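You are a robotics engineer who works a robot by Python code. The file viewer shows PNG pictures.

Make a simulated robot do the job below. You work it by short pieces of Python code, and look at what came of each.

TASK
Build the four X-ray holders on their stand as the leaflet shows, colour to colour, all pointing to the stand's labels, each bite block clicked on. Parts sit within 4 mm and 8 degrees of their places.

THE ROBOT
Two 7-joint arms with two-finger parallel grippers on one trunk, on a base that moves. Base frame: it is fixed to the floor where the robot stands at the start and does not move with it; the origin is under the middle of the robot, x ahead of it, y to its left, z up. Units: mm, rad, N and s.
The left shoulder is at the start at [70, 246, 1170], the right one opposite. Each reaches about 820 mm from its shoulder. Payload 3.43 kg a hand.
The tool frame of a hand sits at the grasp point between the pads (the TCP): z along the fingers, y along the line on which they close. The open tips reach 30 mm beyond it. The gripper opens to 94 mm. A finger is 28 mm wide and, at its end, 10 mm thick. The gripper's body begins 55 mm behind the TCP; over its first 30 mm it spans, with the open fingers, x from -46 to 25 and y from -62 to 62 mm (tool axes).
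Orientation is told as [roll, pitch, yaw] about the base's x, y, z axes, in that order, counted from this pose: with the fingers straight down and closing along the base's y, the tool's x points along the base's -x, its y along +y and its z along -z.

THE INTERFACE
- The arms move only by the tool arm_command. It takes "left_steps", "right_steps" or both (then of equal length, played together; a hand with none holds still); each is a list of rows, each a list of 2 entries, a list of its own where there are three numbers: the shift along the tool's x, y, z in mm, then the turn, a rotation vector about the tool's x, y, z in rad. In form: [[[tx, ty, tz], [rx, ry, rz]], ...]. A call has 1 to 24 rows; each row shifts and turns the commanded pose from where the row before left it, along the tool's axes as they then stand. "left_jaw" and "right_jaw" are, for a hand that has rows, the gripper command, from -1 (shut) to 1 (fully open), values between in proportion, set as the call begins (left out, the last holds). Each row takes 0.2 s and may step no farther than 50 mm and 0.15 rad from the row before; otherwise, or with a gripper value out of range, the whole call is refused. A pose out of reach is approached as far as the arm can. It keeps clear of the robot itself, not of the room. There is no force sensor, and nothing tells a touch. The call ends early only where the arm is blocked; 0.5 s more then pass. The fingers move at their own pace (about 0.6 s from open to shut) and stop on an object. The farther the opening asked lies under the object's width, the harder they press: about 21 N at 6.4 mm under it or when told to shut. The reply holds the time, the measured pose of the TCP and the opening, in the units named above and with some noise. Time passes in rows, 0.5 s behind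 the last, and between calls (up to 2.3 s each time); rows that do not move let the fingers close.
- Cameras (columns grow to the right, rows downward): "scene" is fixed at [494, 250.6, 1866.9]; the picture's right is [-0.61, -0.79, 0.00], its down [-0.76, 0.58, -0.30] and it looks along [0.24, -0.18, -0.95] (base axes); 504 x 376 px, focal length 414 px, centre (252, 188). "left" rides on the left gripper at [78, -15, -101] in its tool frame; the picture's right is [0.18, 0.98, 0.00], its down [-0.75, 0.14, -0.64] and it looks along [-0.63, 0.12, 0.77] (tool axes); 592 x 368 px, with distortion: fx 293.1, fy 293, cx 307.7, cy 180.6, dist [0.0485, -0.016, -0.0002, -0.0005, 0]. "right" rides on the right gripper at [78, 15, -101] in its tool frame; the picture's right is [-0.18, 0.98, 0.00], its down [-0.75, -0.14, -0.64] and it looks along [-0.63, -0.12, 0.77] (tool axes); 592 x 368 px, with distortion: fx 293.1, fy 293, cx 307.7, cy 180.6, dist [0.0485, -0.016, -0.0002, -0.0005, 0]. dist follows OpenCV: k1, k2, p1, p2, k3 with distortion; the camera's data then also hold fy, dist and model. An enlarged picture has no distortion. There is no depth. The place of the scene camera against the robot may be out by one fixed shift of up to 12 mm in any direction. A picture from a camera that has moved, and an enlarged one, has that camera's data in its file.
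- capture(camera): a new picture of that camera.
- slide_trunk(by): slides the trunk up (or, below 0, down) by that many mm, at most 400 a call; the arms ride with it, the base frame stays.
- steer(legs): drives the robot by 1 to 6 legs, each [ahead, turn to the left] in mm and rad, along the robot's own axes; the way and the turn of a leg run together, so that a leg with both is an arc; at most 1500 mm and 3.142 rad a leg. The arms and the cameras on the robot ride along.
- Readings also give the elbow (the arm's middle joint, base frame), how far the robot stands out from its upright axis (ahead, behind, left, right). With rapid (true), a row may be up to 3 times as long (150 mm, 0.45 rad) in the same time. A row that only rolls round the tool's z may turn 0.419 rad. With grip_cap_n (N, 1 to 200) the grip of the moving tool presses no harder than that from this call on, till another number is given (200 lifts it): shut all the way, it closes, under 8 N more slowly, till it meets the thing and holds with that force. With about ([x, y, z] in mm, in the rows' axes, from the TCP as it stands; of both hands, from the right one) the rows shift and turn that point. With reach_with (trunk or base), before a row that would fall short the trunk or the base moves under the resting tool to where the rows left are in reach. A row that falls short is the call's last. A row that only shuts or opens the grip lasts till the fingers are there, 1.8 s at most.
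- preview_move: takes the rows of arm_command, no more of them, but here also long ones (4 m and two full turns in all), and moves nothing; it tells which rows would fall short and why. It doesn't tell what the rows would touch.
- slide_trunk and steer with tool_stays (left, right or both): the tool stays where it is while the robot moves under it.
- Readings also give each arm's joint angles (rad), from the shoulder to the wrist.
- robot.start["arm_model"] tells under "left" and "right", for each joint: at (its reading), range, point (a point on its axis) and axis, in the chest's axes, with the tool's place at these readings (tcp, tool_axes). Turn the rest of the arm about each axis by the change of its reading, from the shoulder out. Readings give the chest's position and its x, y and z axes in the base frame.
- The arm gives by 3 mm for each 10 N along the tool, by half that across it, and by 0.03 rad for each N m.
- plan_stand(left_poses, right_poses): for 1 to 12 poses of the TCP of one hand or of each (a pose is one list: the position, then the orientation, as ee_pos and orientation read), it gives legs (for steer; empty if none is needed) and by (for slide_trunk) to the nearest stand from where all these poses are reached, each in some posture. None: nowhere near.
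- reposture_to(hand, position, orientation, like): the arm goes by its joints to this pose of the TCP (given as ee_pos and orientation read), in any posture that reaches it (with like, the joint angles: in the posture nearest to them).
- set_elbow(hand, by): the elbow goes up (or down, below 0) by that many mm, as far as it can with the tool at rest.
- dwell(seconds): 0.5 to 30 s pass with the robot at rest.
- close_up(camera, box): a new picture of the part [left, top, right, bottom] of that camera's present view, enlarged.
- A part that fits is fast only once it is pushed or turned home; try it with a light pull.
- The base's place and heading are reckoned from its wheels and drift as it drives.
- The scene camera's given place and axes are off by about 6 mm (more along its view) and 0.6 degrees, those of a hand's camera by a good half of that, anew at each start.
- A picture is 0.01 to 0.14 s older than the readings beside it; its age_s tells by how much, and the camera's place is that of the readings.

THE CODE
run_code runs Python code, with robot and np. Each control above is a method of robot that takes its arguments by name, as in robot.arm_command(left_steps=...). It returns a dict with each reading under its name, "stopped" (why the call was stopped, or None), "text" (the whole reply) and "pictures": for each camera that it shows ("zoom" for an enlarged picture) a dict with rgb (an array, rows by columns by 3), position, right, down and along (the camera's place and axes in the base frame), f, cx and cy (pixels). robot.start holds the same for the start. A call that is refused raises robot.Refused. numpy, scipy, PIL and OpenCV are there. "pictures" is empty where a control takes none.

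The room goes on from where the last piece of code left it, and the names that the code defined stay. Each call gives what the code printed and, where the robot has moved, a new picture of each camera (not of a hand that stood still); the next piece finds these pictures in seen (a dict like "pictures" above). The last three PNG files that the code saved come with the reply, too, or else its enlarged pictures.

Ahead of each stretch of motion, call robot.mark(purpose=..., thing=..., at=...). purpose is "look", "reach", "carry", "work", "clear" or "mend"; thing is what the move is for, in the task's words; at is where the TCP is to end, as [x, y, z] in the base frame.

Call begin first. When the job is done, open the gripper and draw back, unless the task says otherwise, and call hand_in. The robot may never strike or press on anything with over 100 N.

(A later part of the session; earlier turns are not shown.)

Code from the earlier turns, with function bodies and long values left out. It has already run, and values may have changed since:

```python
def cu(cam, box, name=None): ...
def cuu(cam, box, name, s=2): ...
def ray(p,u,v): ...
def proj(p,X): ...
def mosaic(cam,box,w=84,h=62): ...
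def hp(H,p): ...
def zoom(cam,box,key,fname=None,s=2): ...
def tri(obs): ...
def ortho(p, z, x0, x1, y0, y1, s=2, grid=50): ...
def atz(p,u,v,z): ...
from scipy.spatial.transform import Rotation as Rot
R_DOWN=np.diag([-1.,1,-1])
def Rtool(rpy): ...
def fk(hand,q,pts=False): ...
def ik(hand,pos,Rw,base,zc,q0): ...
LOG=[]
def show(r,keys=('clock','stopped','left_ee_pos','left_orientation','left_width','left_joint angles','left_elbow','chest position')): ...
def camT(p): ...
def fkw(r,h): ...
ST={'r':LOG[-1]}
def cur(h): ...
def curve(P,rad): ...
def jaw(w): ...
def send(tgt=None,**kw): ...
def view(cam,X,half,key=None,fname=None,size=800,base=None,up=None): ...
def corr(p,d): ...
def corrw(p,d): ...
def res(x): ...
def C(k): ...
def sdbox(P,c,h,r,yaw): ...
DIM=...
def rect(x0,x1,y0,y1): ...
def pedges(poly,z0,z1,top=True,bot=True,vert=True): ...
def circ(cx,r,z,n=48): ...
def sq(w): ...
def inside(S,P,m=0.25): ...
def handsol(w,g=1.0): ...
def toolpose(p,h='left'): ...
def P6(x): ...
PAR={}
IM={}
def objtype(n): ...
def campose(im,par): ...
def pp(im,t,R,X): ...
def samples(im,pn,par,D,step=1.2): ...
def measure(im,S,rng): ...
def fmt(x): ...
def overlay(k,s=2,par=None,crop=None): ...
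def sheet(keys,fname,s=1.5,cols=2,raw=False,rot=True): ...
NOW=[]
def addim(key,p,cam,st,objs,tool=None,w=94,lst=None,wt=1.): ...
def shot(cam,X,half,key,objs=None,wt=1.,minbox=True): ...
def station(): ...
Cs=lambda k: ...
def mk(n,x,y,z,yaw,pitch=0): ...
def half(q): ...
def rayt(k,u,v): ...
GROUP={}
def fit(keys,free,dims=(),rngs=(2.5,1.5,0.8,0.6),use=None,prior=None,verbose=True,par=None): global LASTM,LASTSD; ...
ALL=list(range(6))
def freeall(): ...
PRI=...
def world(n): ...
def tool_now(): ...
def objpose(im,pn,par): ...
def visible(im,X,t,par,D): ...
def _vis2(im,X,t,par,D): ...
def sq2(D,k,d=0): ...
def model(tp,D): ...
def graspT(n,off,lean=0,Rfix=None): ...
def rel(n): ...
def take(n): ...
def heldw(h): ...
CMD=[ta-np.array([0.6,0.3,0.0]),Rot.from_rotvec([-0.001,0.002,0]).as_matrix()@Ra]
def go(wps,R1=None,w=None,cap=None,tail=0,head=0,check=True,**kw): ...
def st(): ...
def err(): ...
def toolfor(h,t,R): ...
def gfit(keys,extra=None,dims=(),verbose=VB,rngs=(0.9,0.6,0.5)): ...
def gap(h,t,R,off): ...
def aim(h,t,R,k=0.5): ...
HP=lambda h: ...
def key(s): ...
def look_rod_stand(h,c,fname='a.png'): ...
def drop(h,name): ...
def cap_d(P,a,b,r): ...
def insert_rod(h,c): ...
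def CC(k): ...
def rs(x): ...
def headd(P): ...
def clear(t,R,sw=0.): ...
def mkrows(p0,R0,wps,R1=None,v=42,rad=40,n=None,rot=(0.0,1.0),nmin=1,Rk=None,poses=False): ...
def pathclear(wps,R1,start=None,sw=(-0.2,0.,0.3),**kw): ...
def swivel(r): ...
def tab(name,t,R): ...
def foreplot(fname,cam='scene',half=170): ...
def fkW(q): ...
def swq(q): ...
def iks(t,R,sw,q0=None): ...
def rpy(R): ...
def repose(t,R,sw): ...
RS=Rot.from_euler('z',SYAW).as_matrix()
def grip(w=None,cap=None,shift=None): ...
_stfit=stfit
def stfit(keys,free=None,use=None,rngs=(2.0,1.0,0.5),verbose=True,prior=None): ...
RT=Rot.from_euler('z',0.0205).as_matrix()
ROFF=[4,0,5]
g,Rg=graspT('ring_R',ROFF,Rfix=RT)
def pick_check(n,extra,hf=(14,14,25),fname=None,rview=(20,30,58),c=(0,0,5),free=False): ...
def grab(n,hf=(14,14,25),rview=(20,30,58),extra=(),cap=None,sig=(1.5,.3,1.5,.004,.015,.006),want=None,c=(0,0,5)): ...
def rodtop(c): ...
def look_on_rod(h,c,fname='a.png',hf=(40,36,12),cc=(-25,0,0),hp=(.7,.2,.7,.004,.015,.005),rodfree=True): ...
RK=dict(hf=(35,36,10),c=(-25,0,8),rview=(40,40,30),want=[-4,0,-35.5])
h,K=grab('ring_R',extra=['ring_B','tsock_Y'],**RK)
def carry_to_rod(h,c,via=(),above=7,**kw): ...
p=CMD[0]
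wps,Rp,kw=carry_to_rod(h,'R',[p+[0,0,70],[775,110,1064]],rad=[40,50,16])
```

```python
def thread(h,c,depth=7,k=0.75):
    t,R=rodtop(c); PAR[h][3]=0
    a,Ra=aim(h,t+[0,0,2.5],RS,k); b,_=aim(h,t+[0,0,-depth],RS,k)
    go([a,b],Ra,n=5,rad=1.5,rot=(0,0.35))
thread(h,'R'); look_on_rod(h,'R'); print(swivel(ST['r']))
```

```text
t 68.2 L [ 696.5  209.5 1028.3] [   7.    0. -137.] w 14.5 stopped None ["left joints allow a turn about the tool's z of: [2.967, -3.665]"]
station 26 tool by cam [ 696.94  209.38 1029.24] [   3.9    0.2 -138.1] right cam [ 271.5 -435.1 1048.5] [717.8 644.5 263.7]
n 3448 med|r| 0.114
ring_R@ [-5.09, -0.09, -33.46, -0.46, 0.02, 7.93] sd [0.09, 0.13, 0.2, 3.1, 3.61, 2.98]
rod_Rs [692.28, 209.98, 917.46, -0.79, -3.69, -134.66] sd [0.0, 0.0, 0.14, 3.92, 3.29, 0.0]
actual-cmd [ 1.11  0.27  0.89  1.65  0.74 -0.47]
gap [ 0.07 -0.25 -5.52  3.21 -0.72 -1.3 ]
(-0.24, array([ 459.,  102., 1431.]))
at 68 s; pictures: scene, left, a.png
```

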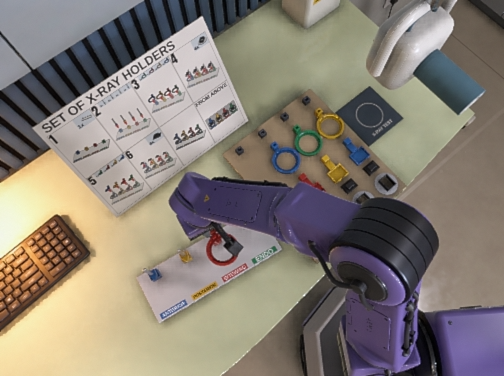

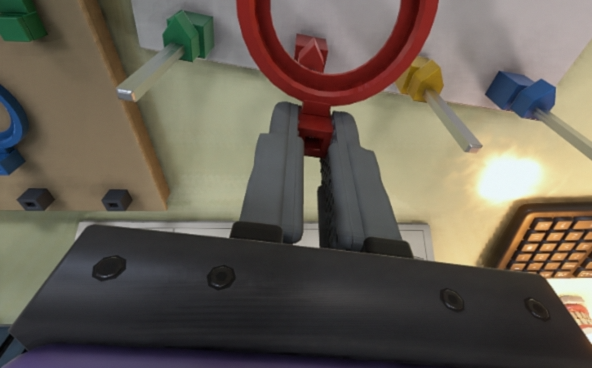

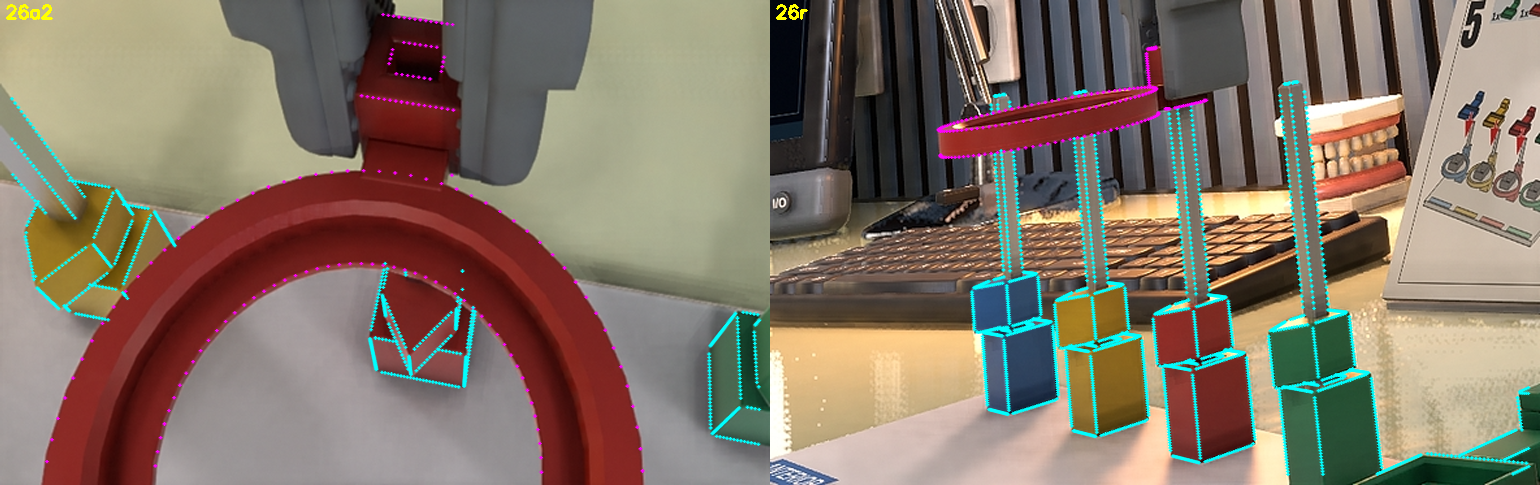

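```python
def slide(h,c,g,push=1.5):
    d=(DIM['rt']-DIM['ch'])+g[2]+push
    go([CMD[0]+RS@[-g[0]*0.5,-g[1]*0.5,-d]],n=7)
    return look_on_rod(h,c,rodfree=False)
gp=gap(h,rodtop('R')[0],RS,[0,0,0]); gp=slide(h,'R',gp)
```

```text
gap [ 0.07 -0.25 -5.52  3.21 -0.72 -1.3 ]
t 70.1 L [696.5 209.5 967.1] [   7.   -2. -139.] w 14.5 stopped None ["left joints allow a turn about the tool's z of: [3.142, -3.84]"]
station 27 tool by cam [697.04 208.78 966.1 ] [   8.7   -2.1 -137.4] right cam [ 270.9 -434.9 1048.7] [717.4 644.7 264.1]
n 2836 med|r| 0.105
ring_R@ [-5.15, -0.04, -33.46, -1.93, 5.29, 7.85] sd [0.09, 0.13, 0.22, 3.05, 3.69, 2.96]
actual-cmd [ 1.07 -0.57  2.17  5.86 -1.11 -0.53]
gap [  0.09  -0.78 -69.02   6.15   3.26  -1.4 ]
at 70 s; pictures: scene, left, a.png
```

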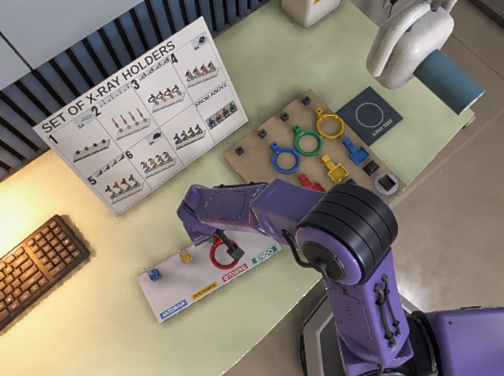

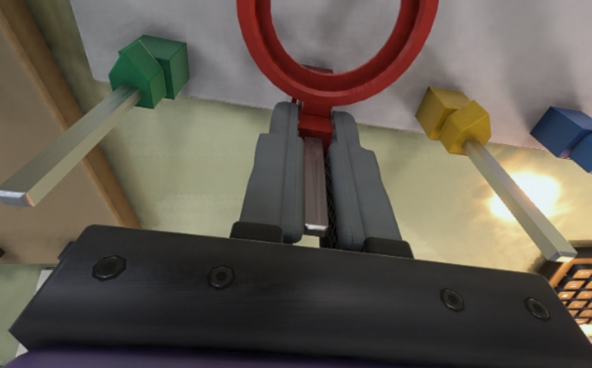

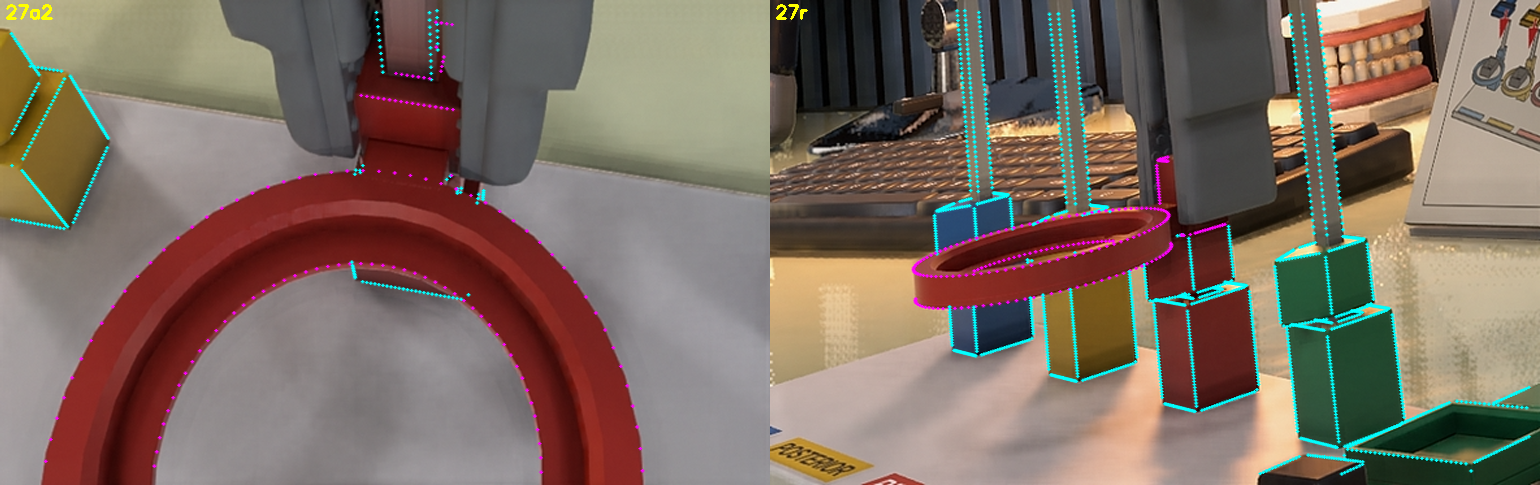

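```python
NM=dict(R='red',B='blue',G='green',Y='yellow')
def leave_and_reach(thing,nxt,g,Rg,via,w=42,rad=None,**kw):
    robot.mark(purpose='clear',thing=thing,at=np.array(via[1] if len(via)>1 else via[0]).tolist())
    grip(w)
    robot.mark(purpose='reach',thing=nxt,at=g.tolist())
    kw=dict(dict(rot=(0.15,0.8),v=34),**kw)
    return go(list(via)+[g],Rg,rad=rad or 25,**kw)
drop(h,'ring_Rs')
ROFF=[3.5,0,7]; RK['want']=[-4,0,-36]
g,Rg=graspT('ring_B',ROFF,Rfix=RT); p=CMD[0]
leave_and_reach('red aiming ring','blue aiming ring',g,Rg,[p+[4,-0.5,14],p+[58,-7,36],g+[0,0,50]],rad=[9,26,30])
d,K=pick_check('ring_B',['ring_G','tsock_G'],hf=(35,36,10),c=(-25,0,8),rview=(40,40,30))
assert np.abs(d[:3]-[-4,0,-36]).max()<3.5
robot.mark(purpose='carry',thing='blue aiming ring',at=[717,370,969])
h,K=grab('ring_B',extra=['ring_G','tsock_G'],**RK)
assert 13<ST['r']['left_width']<16.5
p=CMD[0]; wps,Rp,kw=carry_to_rod(h,'B',[p+[0,0,65],[790,90,1066]],rad=[40,60,16],v=42)
go(wps,Rp,**kw)
look_on_rod(h,'B'); print(swivel(ST['r']))
```

```text
placed ring_Rs [ 691.97  209.3   933.25    6.15    3.26 -130.  ]
t 70.6 L [695.4 207.9 965.5] [   1.    5. -139.] w 42.7 stopped None ["left joints allow a turn about the tool's z of: [3.142, -3.84]"]
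t 74.0 L [797.4 -45.1 939.3] [ 0.  2. 25.] w 42.7 stopped None ["left joints allow a turn about the tool's z of: [4.363, -2.793]"]
station 28 tool by cam [796.16 -46.58 938.52] [ 0.1  2.3 25.6] right cam [ 271.4 -435.1 1048.6] [717.6 644.6 263.7]
actual-cmd [2.4  0.89 1.54 0.45 1.58 5.19]
part in hand frame [ -5.86  -0.83 -38.55  -0.48  -1.57  -3.13]
t 74.7 L [796.8 -47.3 938.4] [-2.  2. 25.] w 14.5 stopped None ["left joints allow a turn about the tool's z of: [4.363, -2.793]"]
station 29 tool by cam [795.83 -46.86 939.15] [-0.9  1.8 24.6] right cam [ 271.  -435.  1048.7] [717.4 644.8 264. ]
n 1146 med|r| 0.092
ring_B@ [-6.76, -0.15, -37.08, 0.33, -1.99, 2.5] sd [0.18, 0.17, 0.36, 3.58, 5.58, 3.91]
actual-cmd [ 1.82  0.8   3.59 -0.92  1.7   4.  ]
t 78.8 L [ 719.4  371.3 1047. ] [  -5.    1. -128.] w 14.5 stopped None ["left joints allow a turn about the tool's z of: [2.618, -3.84]"]
station 30 tool by cam [ 719.79  370.26 1046.34] [  -4.7    1.1 -127.7] right cam [ 271.5 -435.2 1048.6] [717.6 644.7 263.7]
n 2601 med|r| 0.132
ring_B@ [-6.18, -0.17, -37.92, 1.01, -1.25, 3.09] sd [0.12, 0.13, 0.23, 2.89, 3.49, 3.02]
rod_Bs [712.76, 370.35, 917.81, 0.18, -3.78, -129.47] sd [0.0, 0.0, 0.18, 3.45, 3.05, 0.0]
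actual-cmd [ 0.45  0.11  0.   -4.45 -0.74  3.91]
gap [ 1.23 -0.14  6.15 -3.32 -0.55  4.5 ]
(-0.3, array([ 507.,  170., 1401.]))
at 79 s; pictures: scene, left, a.png
```

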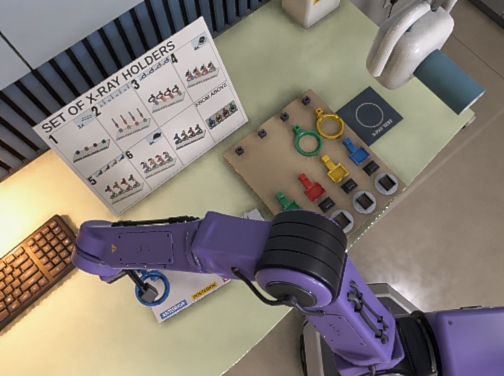

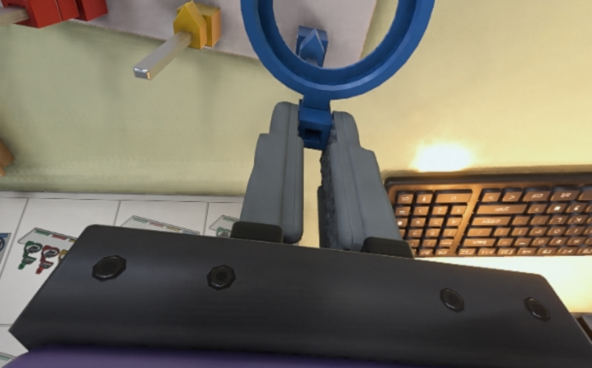

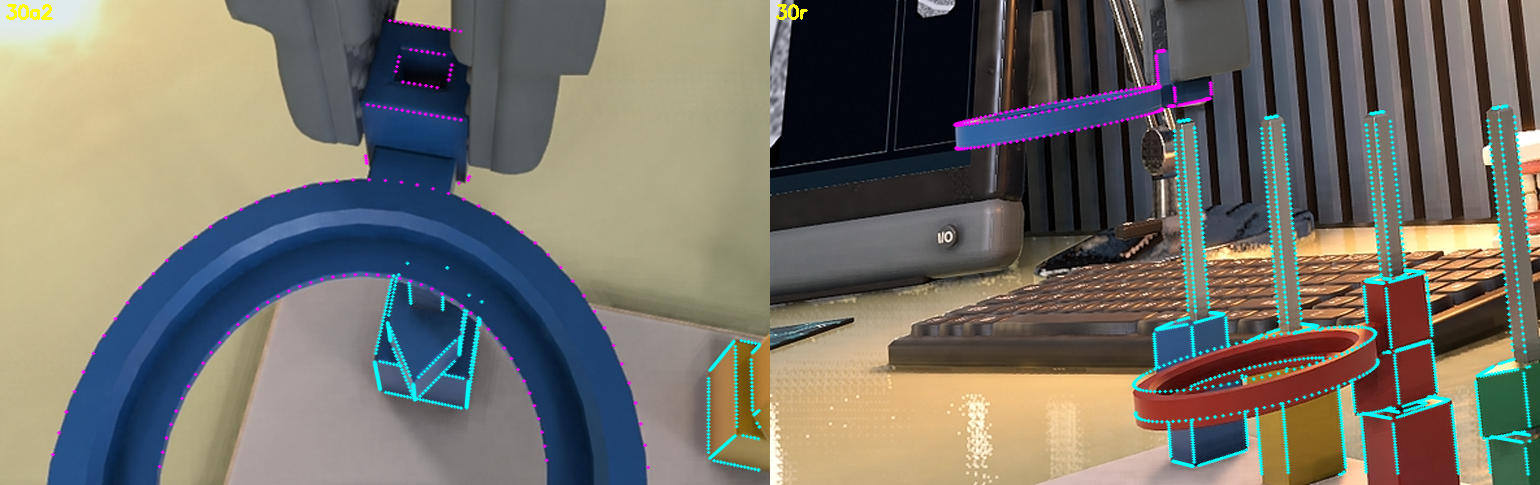

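```python
def refit(n,keys,idx=ALL,rngs=(3,1.5,.8,.5),sig=(1,1,1,.05,.05,.05)):
    fit(keys,{n:idx},prior={n:(PAR[n].copy(),sig)},use=[n],rngs=rngs)
PAR['ring_Rs'][4]=-0.025; refit('ring_Rs',[key('r')],idx=[2,3,4],sig=(1,1,.3,.005,.05,.05))
thread(h,'B',k=0.6); gp=look_on_rod(h,'B',fname=None)
assert gp[2]<-4.3 and np.abs(gp[:2]).max()<1.0
gp=slide(h,'B',gp)
```

```text
n 256 med|r| 0.213
ring_Rs [691.97, 209.3, 933.39, 6.08, -27.89, -130.0] sd [0.0, 0.0, 0.18, 3.59, 3.32, 0.0]
t 80.1 L [ 718.6  371.3 1033.1] [  -5.    1. -128.] w 14.5 stopped None ["left joints allow a turn about the tool's z of: [2.618, -3.84]"]
station 31 tool by cam [ 718.91  369.69 1033.29] [  -4.8    3.  -128.7] right cam [ 271.4 -435.  1048.7] [717.6 644.7 263.7]
n 2516 med|r| 0.114
ring_B@ [-5.98, -0.13, -38.27, 0.58, -0.89, 2.43] sd [0.11, 0.12, 0.23, 2.86, 3.7, 2.93]
rod_Bs [712.76, 370.35, 917.86, 1.58, 1.07, -129.47] sd [0.0, 0.0, 0.18, 4.0, 3.37, 0.0]
actual-cmd [ 1.46  0.27  0.55 -6.59  0.17  6.84]
gap [ 0.94  0.34 -6.85 -3.39  0.47  3.83]
t 81.9 L [717.5 370.2 971.9] [   7.   -2. -137.] w 14.5 stopped None ["left joints allow a turn about the tool's z of: [2.618, -4.014]"]
station 32 tool by cam [717.57 370.2  971.62] [   8.3   -2.5 -136.6] right cam [ 270.9 -435.3 1048.6] [717.4 644.6 264.4]
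n 2694 med|r| 0.143
ring_B@ [-5.69, -0.01, -38.8, 1.13, 1.37, 1.7] sd [0.1, 0.11, 0.26, 2.92, 4.22, 2.57]
actual-cmd [-0.12 -0.35  2.55  4.13 -7.33 -1.43]
gap [ -0.5   -0.04 -68.86   8.78  -3.31  -5.15]
at 82 s; pictures: scene, left, a.png
```

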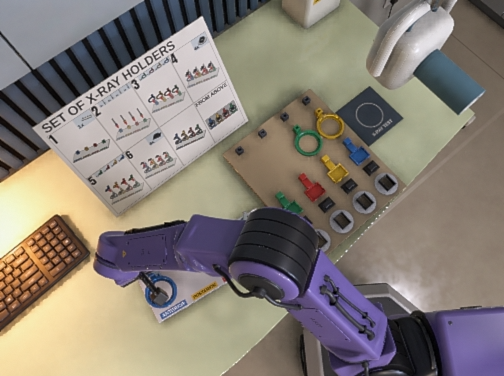

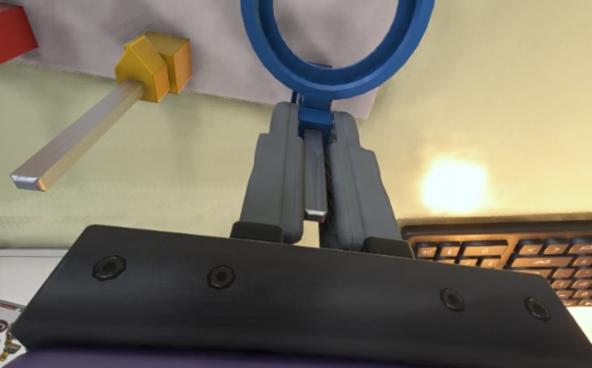

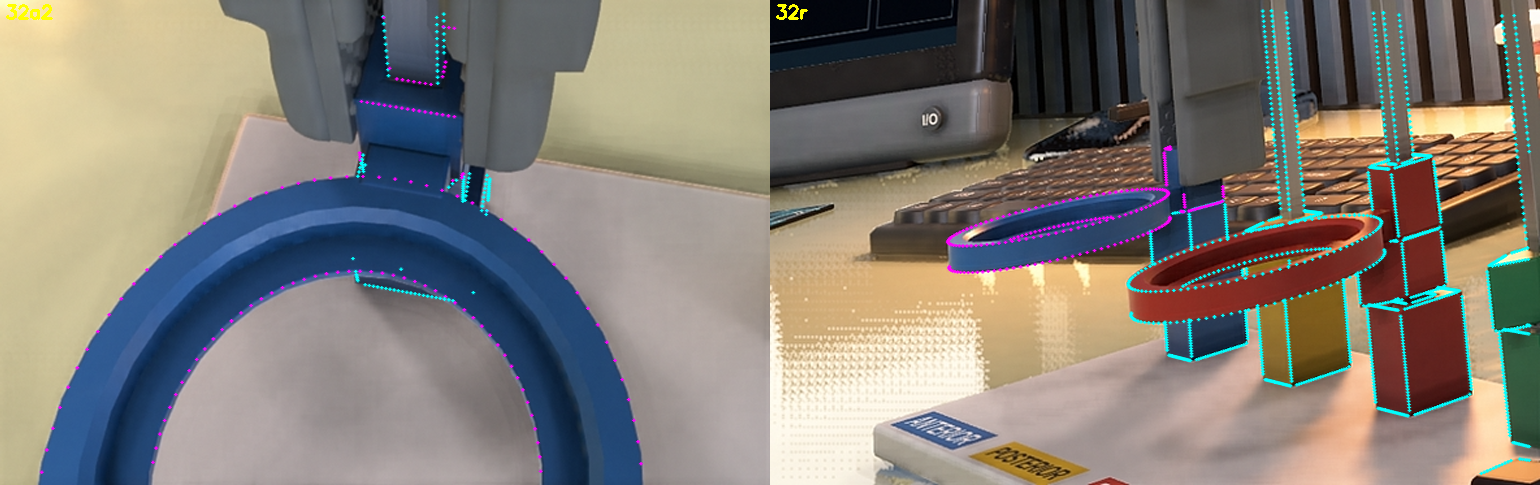

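```python
drop(h,'ring_Bs'); PAR['ring_Bs'][3:5]=[0,-0.027]
ROFF=[2.5,0,6.5]
g,Rg=graspT('ring_G',ROFF,Rfix=RT); p=CMD[0]
via=[p+[4,-0.5,14],p+[58,-7,36],g+[-2,10,52],g+[0,0,25]]
pathclear(via+[g],Rg,sw=(-0.7,-0.4),rad=[9,26,30,8],rot=(0.15,0.8),v=36)
leave_and_reach('blue aiming ring','green aiming ring',g,Rg,via,rad=[9,26,30,8],v=36)
print(swivel(ST['r']))
d,K=pick_check('ring_G',['ring_Y','tsock_B'],hf=(35,36,10),c=(-25,0,8),rview=(40,40,30))
assert np.abs(d[:3]-[-3,0,-36]).max()<3.5
robot.mark(purpose='carry',thing='green aiming ring',at=[685,129,969])
RK['want']=[-3,0,-36.5]
h,K=grab('ring_G',extra=['ring_Y','tsock_B'],**RK)
assert 13<ST['r']['left_width']<16.5
p=CMD[0]; wps,Rp,kw=carry_to_rod(h,'G',[p+[0,0,50],[755,10,1064]],rad=[30,55,16],v=38)
pathclear(wps,Rp,sw=(-0.7,-0.4),**kw)
go(wps,Rp,**kw)
look_on_rod(h,'G'); print(swivel(ST['r']))
```

```text
placed ring_Bs [ 712.33  370.23  933.82    8.78   -3.31 -133.75]
22 rows {'body': 90, 'cam': 87, 'wrist': 73, 'fore': 51, 'reach': 532}
t 82.7 L [717.9 369.2 969.6] [  -1.    2. -127.] w 42.3 stopped None ["left joints allow a turn about the tool's z of: [2.618, -4.014]"]
t 87.4 L [ 795.6 -121.7  935.6] [-1.  2. 20.] w 42.3 stopped None ["left joints allow a turn about the tool's z of: [4.538, -2.443]"]
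(-0.45, array([ 517.,  -46., 1299.]))
station 33 tool by cam [ 794.81 -120.73  937.47] [ 2.7 -0.4 20.2] right cam [ 271.5 -435.3 1048.5] [717.7 644.6 263.8]
actual-cmd [ 0.81  0.83  0.47  2.39 -0.46  0.44]
part in hand frame [ -3.34  -0.9  -36.97  -2.38   0.52   3.27]
t 88.4 L [ 795.4 -121.8  936.8] [-1.  2. 20.] w 14.4 stopped None ["left joints allow a turn about the tool's z of: [4.538, -2.443]"]
station 34 tool by cam [ 794.83 -121.01  937.72] [ 1.1  1.3 21.3] right cam [ 271.4 -435.2 1048.6] [717.6 644.7 263.8]
n 1121 med|r| 0.082
ring_G@ [-3.26, -0.28, -36.8, -0.52, -0.79, 5.86] sd [0.16, 0.17, 0.28, 2.89, 3.43, 3.77]
actual-cmd [0.02 0.96 0.23 0.92 1.33 0.61]
13 rows {'body': 87, 'cam': 82, 'wrist': 72, 'fore': 50, 'reach': 532}
t 91.6 L [ 685.4  129.3 1046.1] [   2.    4. -134.] w 14.4 stopped None ["left joints allow a turn about the tool's z of: [3.142, -1.571]"]
station 35 tool by cam [ 684.56  130.3  1045.6 ] [   3.5    5.8 -133.3] right cam [ 271.1 -435.3 1048.6] [717.6 644.5 264.2]
n 3403 med|r| 0.187
ring_G@ [-3.19, -0.29, -36.87, -0.28, 0.95, 7.02] sd [0.12, 0.13, 0.25, 3.24, 3.87, 3.03]
rod_Gs [681.42, 129.76, 917.45, -1.09, -1.52, -127.3] sd [0.0, 0.0, 0.15, 3.74, 3.38, 0.0]
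actual-cmd [ 0.43 -0.23  0.53  3.78  3.79  1.56]
gap [ 0.49 -0.16  7.44  2.99  5.98  2.73]
(-0.27, array([ 424.,   68., 1437.]))
at 92 s; pictures: scene, left, a.png
```

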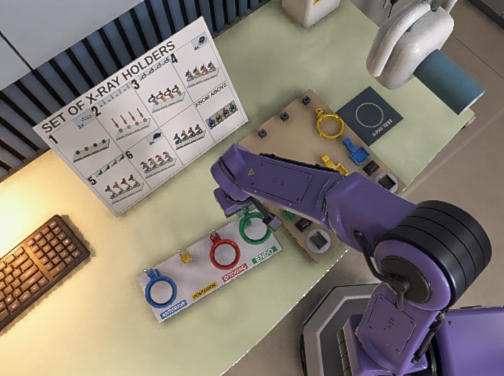

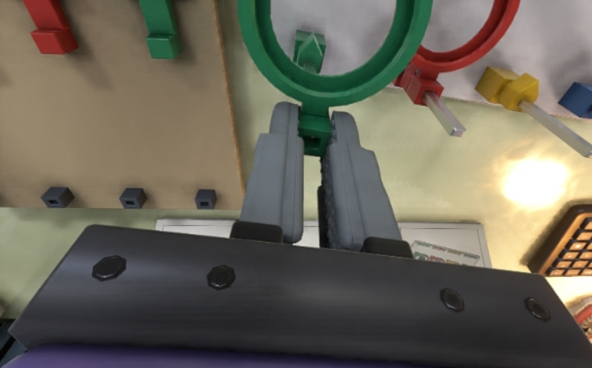

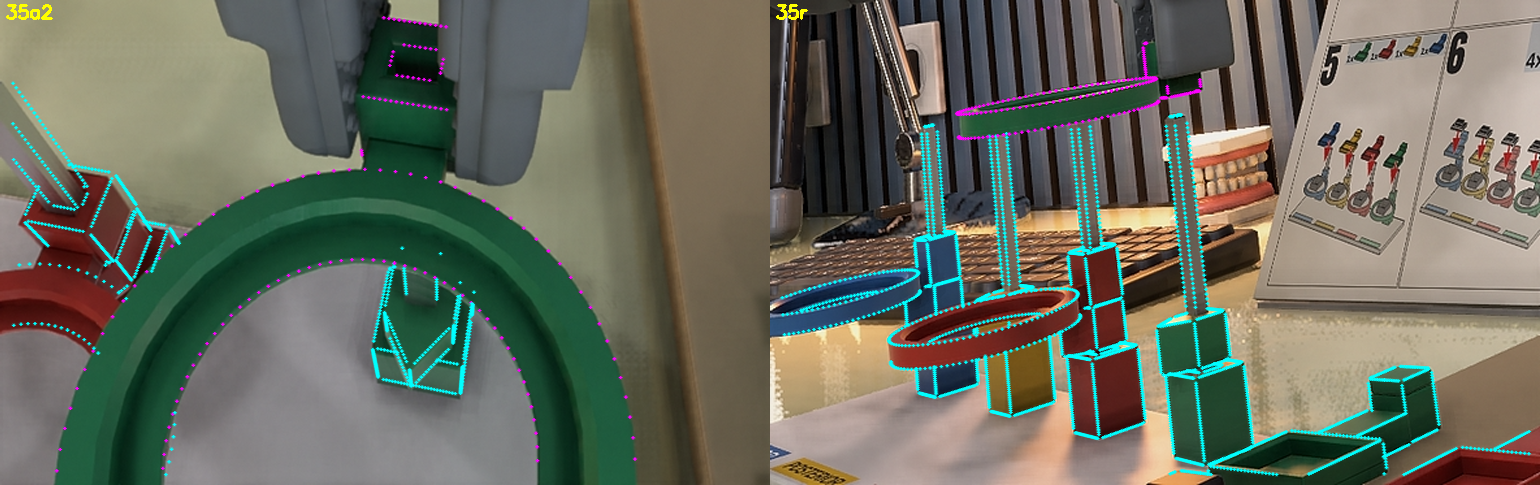

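```python
def floaters(K):
    objs={o for k in K if k for o in IM[k]['objs'] if o.endswith('s') and o not in GROUP}
    fr={};pr={}
    for o in objs:
        if objtype(o)=='rod': fr[o]=[0,1,2,3,4,5]; c=o[4]; mu=PAR[o].copy(); mu[:3]=world('ssock_'+c)[0]+[0,0,2.0]; pr[o]=(mu,[.2,.2,.3,.008,.012,.02])
        else: fr[o]=ALL; pr[o]=(PAR[o].copy(),[.6,.6,.5,.01,.012,.02])
    return fr,pr
def look_on_rod(h,c,fname='a.png',hf=(40,36,12),cc=(-25,0,0),hp=(.7,.2,.7,.004,.015,.005),rodfree=True,new=True):
    if new: st()
    o=[n for n in 'BYRG' if n!=c]; o.sort(key=lambda n:abs('BYRG'.index(n)-'BYRG'.index(c)))
    p=heldw(h)[0]; rn='rod_%ss'%c; r0=world(rn)[0]
    K=[shot('left',p+[-4,0,0],[16,14,22],key('a')),shot('left',p+cc,hf,key('a2')),shot('left',r0+[0,0,10],[16,16,30],key('a3'))]+[shot('left',world('rod_%ss'%n)[0]+[0,0,28],[14,14,60],key('b'+n)) for n in o[:2]]+[shot('right',np.r_[p[:2]+[-15,0],(max(p[2]+20,1005)+890)/2],[35,30,(max(p[2]+20,1005)-890)/2+3],key('r'),wt=.6)]
    if c in 'G': K.append(shot('left',world('tsock_Y')[0]+[0,-30,8],[14,50,12],key('t')))
    K=[k for k in K if k]; fr,pr=floaters(K); fr[h]=ALL; pr[h]=(PAR[h].copy(),hp)
    stfit(K,fr,prior=pr,verbose=[h,rn]); err(); g=gap(h,rodtop(c)[0],RS,[0,0,0])
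    if fname: sheet([K[1],key('r')],fname,s=1.3)
    return g
PAR['rod_Rs'][4]=-0.015
gp=look_on_rod(h,'G',new=False,fname='b.png'); print({n:fmt(PAR[n]).tolist() for n in NOW if n.endswith('s')})
assert np.abs(gp[:2]).max()<2
thread(h,'G',k=0.7); gp=look_on_rod(h,'G',fname=None)
assert gp[2]<-4.3 and np.abs(gp[:2]).max()<1.0
gp=slide(h,'G',gp)
```

```text
n 4319 med|r| 0.102
rod_Gs [681.62, 129.86, 917.47, -3.75, -4.36, -129.19] sd [0.11, 0.09, 0.15, 4.32, 4.34, 7.52]
ring_G@ [-3.25, -0.29, -36.81, -0.44, 1.4, 7.54] sd [0.1, 0.13, 0.21, 3.22, 3.68, 3.0]
actual-cmd [ 1.56 -0.36  0.46  3.75  2.95  1.46]
gap [ 1.65 -0.49  7.41  2.91  5.58  3.16]
{'rod_Rs': [691.97, 209.94, 917.49, 2.69, -9.64, -133.05], 'rod_Bs': [712.81, 370.38, 917.42, 1.39, -9.2, -125.85], 'rod_Gs': [681.62, 129.86, 917.47, -3.75, -4.36, -129.19], 'rod_Ys': [702.52, 290.16, 917.56, -1.11, -7.89, -134.51], 'ring_Bs': [712.67, 370.38, 933.79, 2.38, -34.98, -131.78], 'ring_Rs': [692.04, 209.85, 933.54, 6.1, -30.2, -130.12]}
t 93.1 L [ 683.1  131.  1028.9] [  -2.   -4. -135.] w 14.4 stopped None ["left joints allow a turn about the tool's z of: [3.142, -1.745]"]
station 36 tool by cam [ 683.69  128.69 1032.25] [  -1.3   -2.1 -132.3] right cam [ 271.5 -435.2 1048.6] [717.6 644.6 263.8]
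n 4296 med|r| 0.102
rod_Gs [681.63, 129.77, 917.47, -3.95, -8.69, -129.79] sd [0.11, 0.1, 0.15, 5.52, 4.82, 8.98]
ring_G@ [-3.18, -0.26, -36.9, 0.08, 0.31, 7.6] sd [0.1, 0.13, 0.22, 3.18, 3.82, 2.99]
actual-cmd [ 0.84 -0.42 -0.04  0.97  0.92  4.57]
gap [ 0.24 -0.17 -7.46 -1.42 -2.43  3.61]
t 95.0 L [683.8 128.8 969.8] [  -2.   -4. -133.] w 14.4 stopped None ["left joints allow a turn about the tool's z of: [3.491, -3.491]"]
station 37 tool by cam [683.88 130.67 969.94] [   0.    -6.8 -134.7] right cam [ 269.8 -435.3 1049.1] [719.1 643.1 263.5]
n 3503 med|r| 0.11
rod_Gs [681.7, 129.74, 917.47, -3.99, -9.82, -112.91] sd [0.17, 0.13, 0.18, 2.49, 5.04, 14.87]
ring_G@ [-3.17, -0.24, -36.89, -0.08, 3.71, 6.6] sd [0.1, 0.12, 0.22, 2.66, 3.51, 2.84]
actual-cmd [ 0.75 -1.06  1.46  0.57 -3.13  3.41]
gap [  0.3   -0.67 -68.8   -1.44  -3.11   1.44]
at 95 s; pictures: scene, left, b.png, a.png
```

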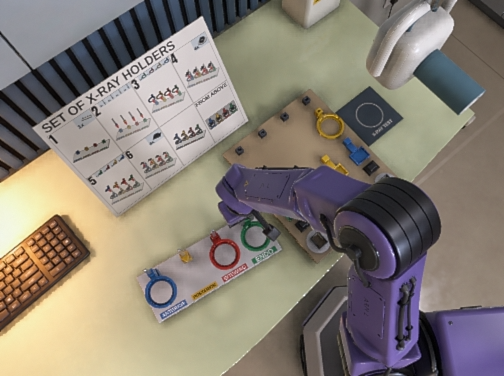

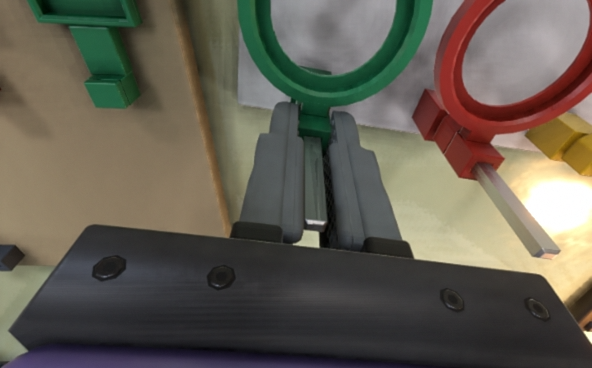

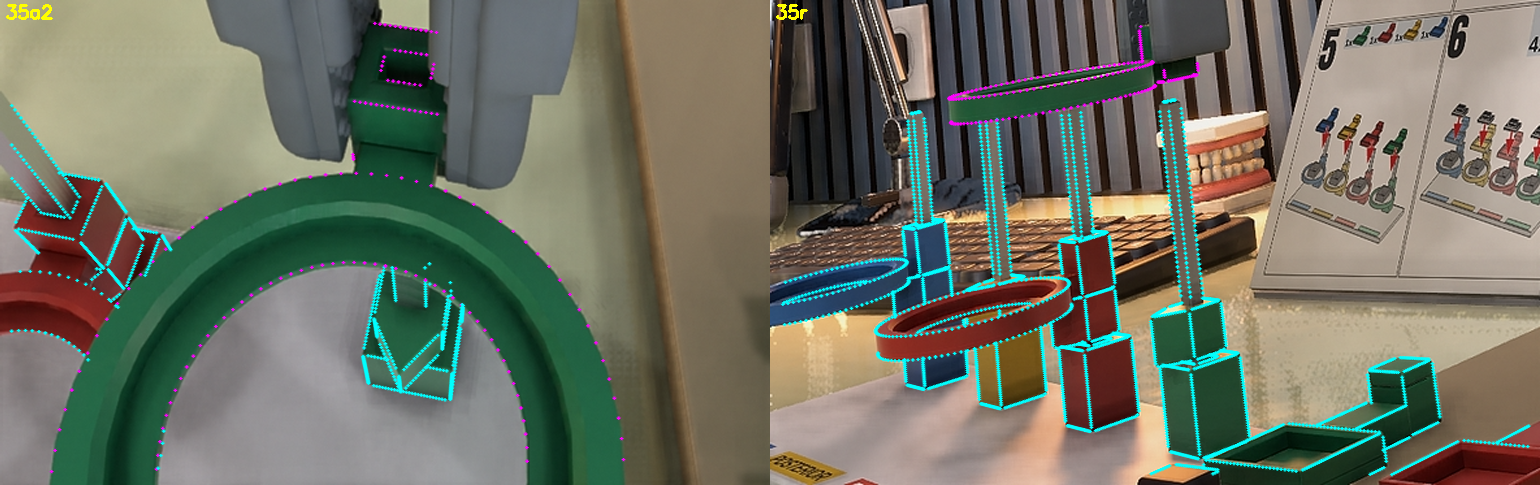

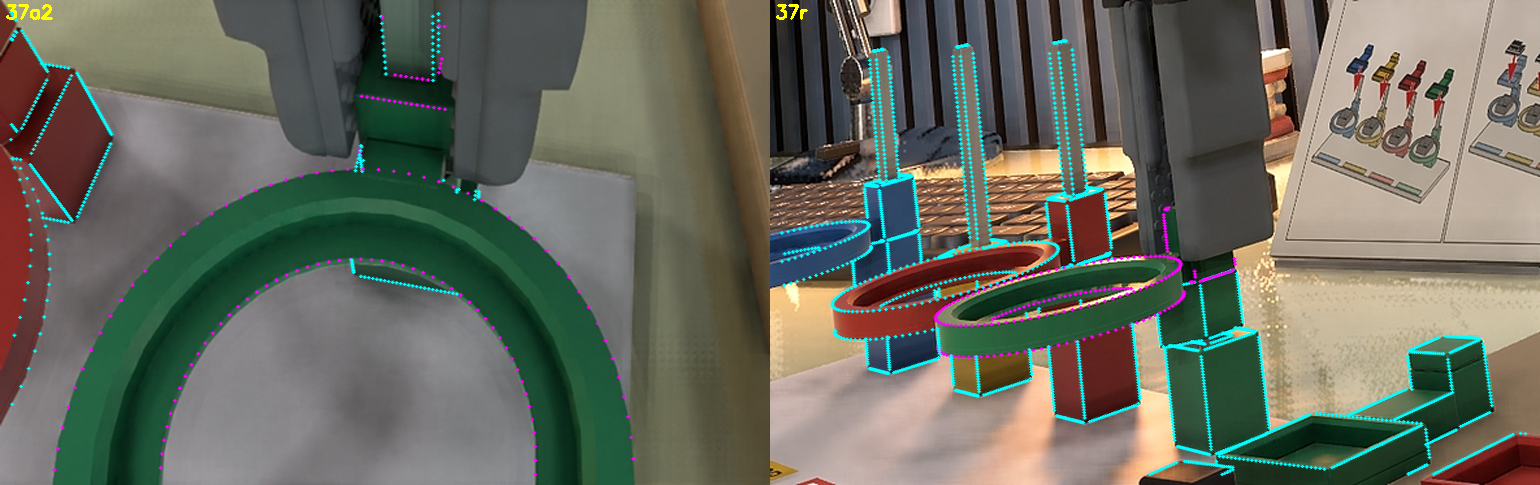

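```python
drop(h,'ring_Gs'); PAR['ring_Gs'][3:5]=[0,-0.03]
g,Rg=graspT('ring_Y',[2.5,0,8],lean=0.2,Rfix=RT); p=CMD[0].copy()
A0=p+[58,-7,62]; B0=g+[-4,62,52]
qa,e=iks(A0,CMD[1],-0.25,np.array(ST['r']['left_joint angles'])); qb,e2=iks(B0,Rg,0.5); print(qa,e,qb,e2)
for f in np.linspace(0,1,7):
    T,A,P=fkW(qa+f*(qb-qa)); print(T.round(),rpy(A).round(2),clear(T,A,swq(qa+f*(qb-qa))))
via=[g+Rg@[0,0,-34]]
Ps,Rs=pathclear(via+[g],Rg,start=(B0,Rg),sw=(0.25,0.5),rad=[14],v=20); print(Ps.round()); print(iks(g,Rg,0.3))
```

```text
placed ring_Gs [ 681.12  129.46  933.49   -1.44   -3.11 -127.16]
[ 2.67  0.03 -0.64  1.91  0.6  -1.   -0.09] 2.048682592791519e-12 [ 2.1   0.34  0.38  1.03  0.05 -1.57  1.17] 1.749118528693423e-13
[ 741.  123. 1031.] [-0.   -0.   -0.14] {'body': 272, 'cam': 315, 'wrist': 289, 'fore': 275, 'reach': 411}
[ 754.   68. 1011.] [ 0.    0.09 -0.19] {'body': 222, 'cam': 260, 'wrist': 234, 'fore': 227, 'reach': 444}
[761.  14. 995.] [ 0.01  0.15 -0.21] {'body': 176, 'cam': 208, 'wrist': 182, 'fore': 180, 'reach': 475}
[766. -37. 985.] [ 0.01  0.19 -0.21] {'body': 138, 'cam': 159, 'wrist': 139, 'fore': 138, 'reach': 503}
[772. -80. 981.] [ 0.01  0.21 -0.17] {'body': 110, 'cam': 117, 'wrist': 108, 'fore': 106, 'reach': 529}
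[ 782. -114.  984.] [ 0.01  0.21 -0.1 ] {'body': 88, 'cam': 82, 'wrist': 92, 'fore': 89, 'reach': 552}
[ 799. -135.  990.] [-0.    0.2   0.02] {'body': 80, 'cam': 58, 'wrist': 92, 'fore': 86, 'reach': 572}
7 rows {'body': 59, 'cam': 31, 'wrist': 59, 'fore': 36, 'reach': 611}
[[ 799. -135.  990.]
 [ 799. -140.  989.]
 [ 802. -154.  984.]
 [ 805. -171.  979.]
 [ 808. -188.  973.]
 [ 807. -197.  958.]
 [ 804. -197.  943.]
 [ 803. -197.  938.]]
(array([ 1.84,  0.12,  0.28,  0.67,  0.29, -1.62,  1.14]), np.float64(1.225709220337856e-12))
at 95 s; pictures: none, as the robot has not moved
```

```python
robot.mark(purpose='clear',thing='green aiming ring',at=A0.tolist())
grip(42)
go([p+[4,-0.5,16],A0],rad=[12],v=34)
robot.mark(purpose='reach',thing='yellow aiming ring',at=g.tolist())
repose(B0,Rg,0.5)
go(via+[g],Rg,rad=[14],v=20); print(swivel(ST['r']))
d,K=pick_check('ring_Y',['tsock_R','tsock_B'],hf=(35,36,10),c=(-25,0,8),rview=(40,40,30),fname='a.png')
print('wanted',Rg@R_DOWN@np.zeros(3)+(Rg@R_DOWN).T@(world('ring_Y')[0]-g))
```

```text
t 95.8 L [683.6 129.6 967.5] [   0.   -4. -133.] w 42.4 stopped None ["left joints allow a turn about the tool's z of: [3.491, -3.491]"]
t 97.3 L [ 745.6  121.8 1033.8] [   0.   -4. -133.] w 42.4 stopped None ["left joints allow a turn about the tool's z of: [3.491, -3.316]"]
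t 99.4 [798.6, -134.3, 990.6] [-0.004, 0.199, 0.02] None (0.45, array([ 587.,   64., 1288.])) [2.11, 0.325, 0.342, 1.038, 0.096, -1.557, 1.15] [135.8, -27.8, 1168.9] []
t 101.3 L [ 802.9 -196.3  937. ] [ -4. 199.  19.] w 42.4 stopped None ["left joints allow a turn about the tool's z of: [4.538, -1.92]"]
(0.41, array([ 588.,    6., 1216.]))
station 38 tool by cam [ 803.68 -196.06  936.94] [ -3.4 200.6  20.8] right cam [ 270.9 -436.2 1048.8] [717.1 645.7 262.4]
actual-cmd [ 1.11  1.64 -0.1  -2.96  0.29  1.29]
part in hand frame [  -1.99   -1.5   -38.48    3.06 -200.36   -0.53]
wanted [ -0.86   0.   -38.34]
at 101 s; pictures: scene, left, a.png
```

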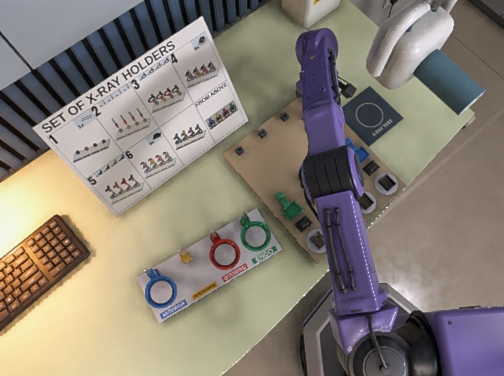

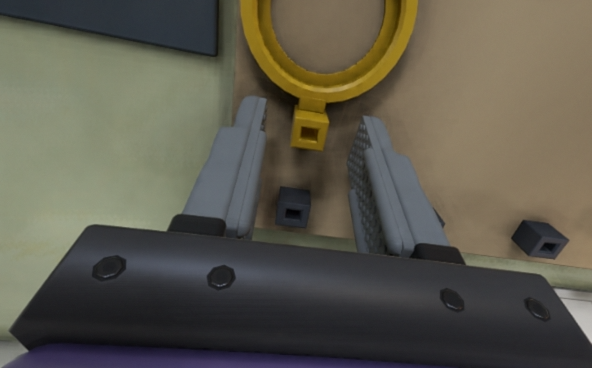

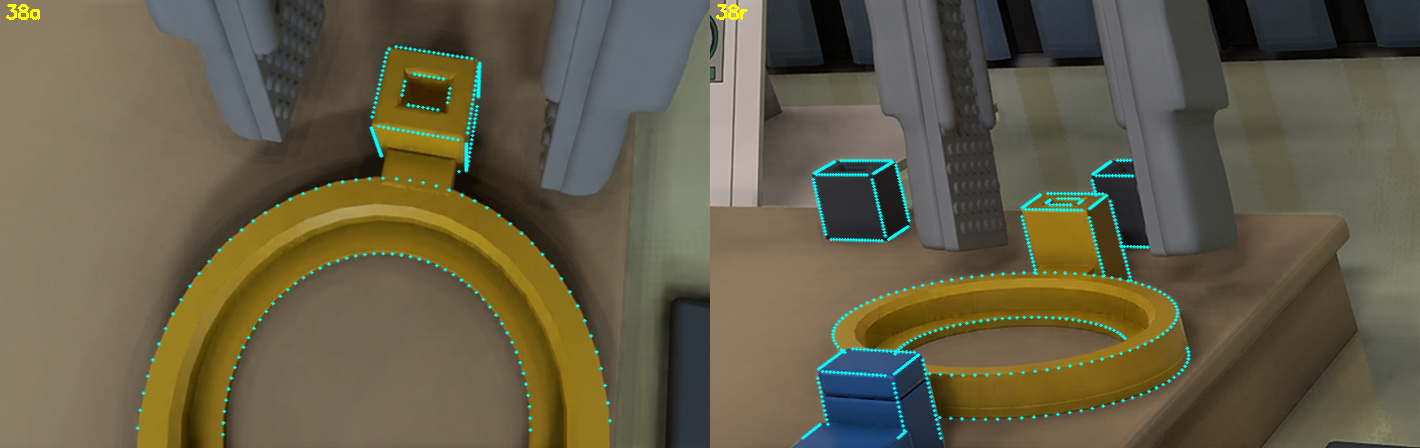

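```python
robot.mark(purpose='carry',thing='yellow aiming ring',at=[712,289,971])
RK['want']=[-1.5,0,-38.4]
h,K=grab('ring_Y',extra=['tsock_R','tsock_B'],**RK)
assert 13<ST['r']['left_width']<16.5
p=CMD[0]; wps,Rp,kw=carry_to_rod(h,'Y',[p+[-2,3,26],[798,-110,990],[790,70,1068]],rad=[16,40,60,16],v=42)
pathclear(wps,Rp,sw=(0.2,0.4),**kw)
go(wps,Rp,**kw)
look_on_rod(h,'Y'); print(swivel(ST['r']))
```

```text
t 101.9 L [ 803.6 -196.9  937.6] [ -4. 199.  19.] w 14.4 stopped None ["left joints allow a turn about the tool's z of: [4.538, -1.92]"]
station 39 tool by cam [ 803.47 -195.69  938.17] [ -3.6 200.1  19. ] right cam [ 270.8 -436.1 1048.9] [716.9 645.9 262.4]
n 644 med|r| 0.085
ring_Y@ [-1.79, -0.2, -38.39, 0.62, -201.69, 4.49] sd [0.16, 0.16, 0.29, 3.12, 3.64, 3.58]
actual-cmd [ 0.25  1.62 -0.03 -3.7   0.23 -0.37]
18 rows {'body': 61, 'cam': 34, 'wrist': 58, 'fore': 34, 'reach': 610}
t 106.2 L [ 711.8  290.2 1045.6] [   1.  204. -129.] w 14.4 stopped None ["left joints allow a turn about the tool's z of: [2.967, -3.491]"]
station 40 tool by cam [ 710.72  290.61 1045.43] [   1.5  203.8 -128.9] right cam [ 270.8 -435.9 1048.9] [717.  645.8 262.4]
n 3636 med|r| 0.108
rod_Ys [702.47, 290.15, 917.65, -3.22, -7.72, -136.81] sd [0.14, 0.1, 0.18, 4.59, 4.3, 7.73]
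ring_Y@ [-1.76, -0.2, -38.54, 0.35, -197.13, 5.01] sd [0.1, 0.13, 0.22, 3.05, 3.62, 3.0]
actual-cmd [ 0.19  0.21 -0.47  2.2   0.72  3.84]
gap [0.05 0.4  6.39 2.55 5.55 4.36]
(0.06, array([ 479.,  203., 1413.]))
at 106 s; pictures: scene, left, a.png
```

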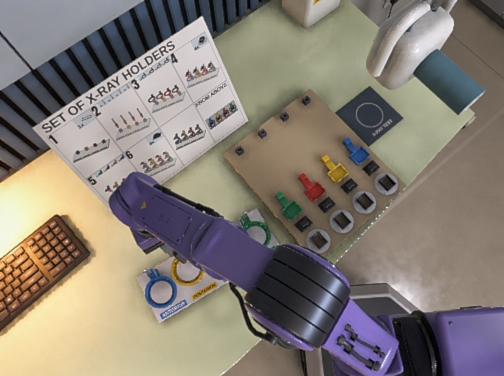

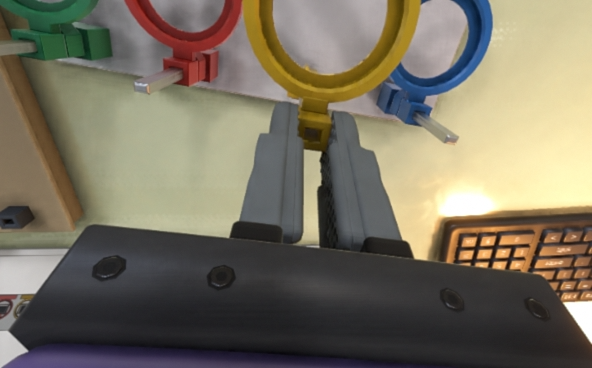

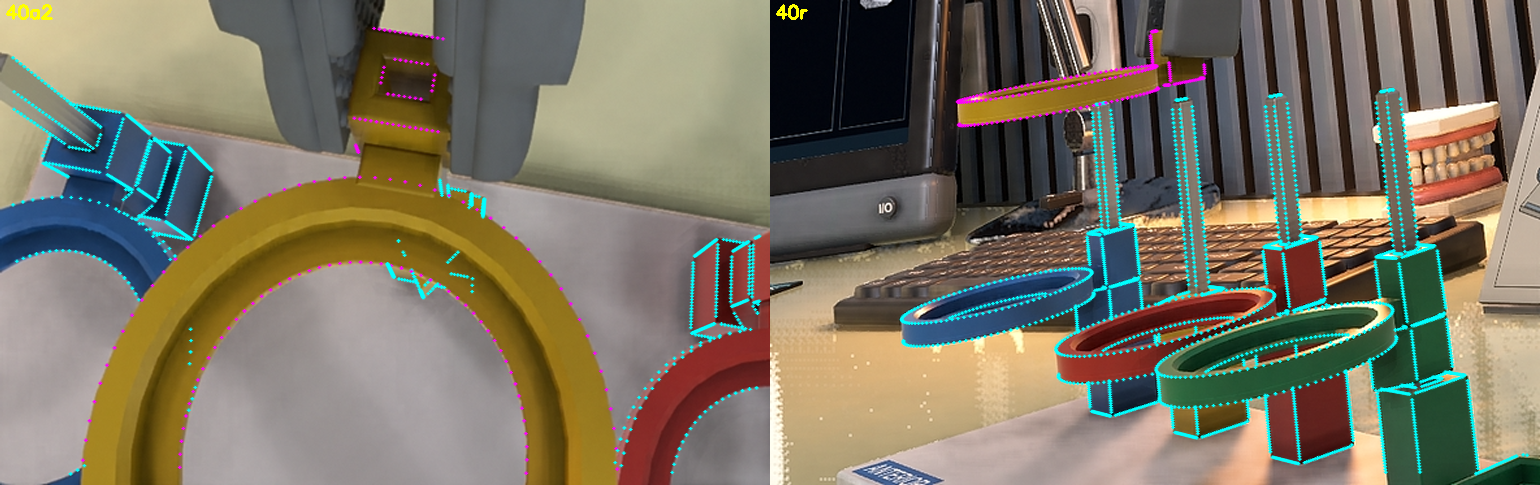

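```python
thread(h,'Y',k=0.7); gp=look_on_rod(h,'Y',fname=None)
assert gp[2]<-4.3 and np.abs(gp[:2]).max()<1.0
gp=slide(h,'Y',gp)
```

```text
t 107.7 L [ 711.4  288.7 1033.5] [  -2.  195. -139.] w 14.4 stopped None ["left joints allow a turn about the tool's z of: [2.967, -3.665]"]
station 41 tool by cam [ 711.34  289.79 1033.08] [  -2.7  196.7 -139.1] right cam [ 270.9 -435.9 1049. ] [717.  645.8 262.3]
n 3516 med|r| 0.096
rod_Ys [702.49, 290.09, 917.63, 0.45, 1.17, -139.63] sd [0.14, 0.1, 0.18, 5.37, 4.62, 7.09]
ring_Y@ [-1.75, -0.18, -38.55, 0.17, -196.73, 5.2] sd [0.1, 0.13, 0.22, 2.99, 3.7, 3.01]
actual-cmd [ 1.18 -0.69  0.05 -0.76 -0.87 -2.02]
gap [ 0.44 -0.33 -6.63 -1.89 -1.26 -4.51]
t 109.6 L [710.8 290.3 971. ] [   0.  195. -139.] w 14.4 stopped None ["left joints allow a turn about the tool's z of: [3.142, -3.665]"]
station 42 tool by cam [710.44 290.05 970.49] [  -1.1  195.1 -138.8] right cam [ 269.6 -434.8 1049.7] [718.3 644.1 263.1]
n 2889 med|r| 0.085
rod_Ys [702.49, 290.18, 917.58, -0.48, -2.37, -136.93] sd [0.17, 0.14, 0.24, 3.33, 5.97, 15.69]
ring_Y@ [-1.76, -0.11, -38.52, 0.53, -197.01, 6.65] sd [0.1, 0.13, 0.24, 2.92, 3.93, 2.99]
actual-cmd [ 0.6  -0.41  1.46  0.52 -2.   -1.85]
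gap [ -0.05  -0.01 -68.82   0.16  -2.49  -2.93]
at 110 s; pictures: scene, left, a.png
```

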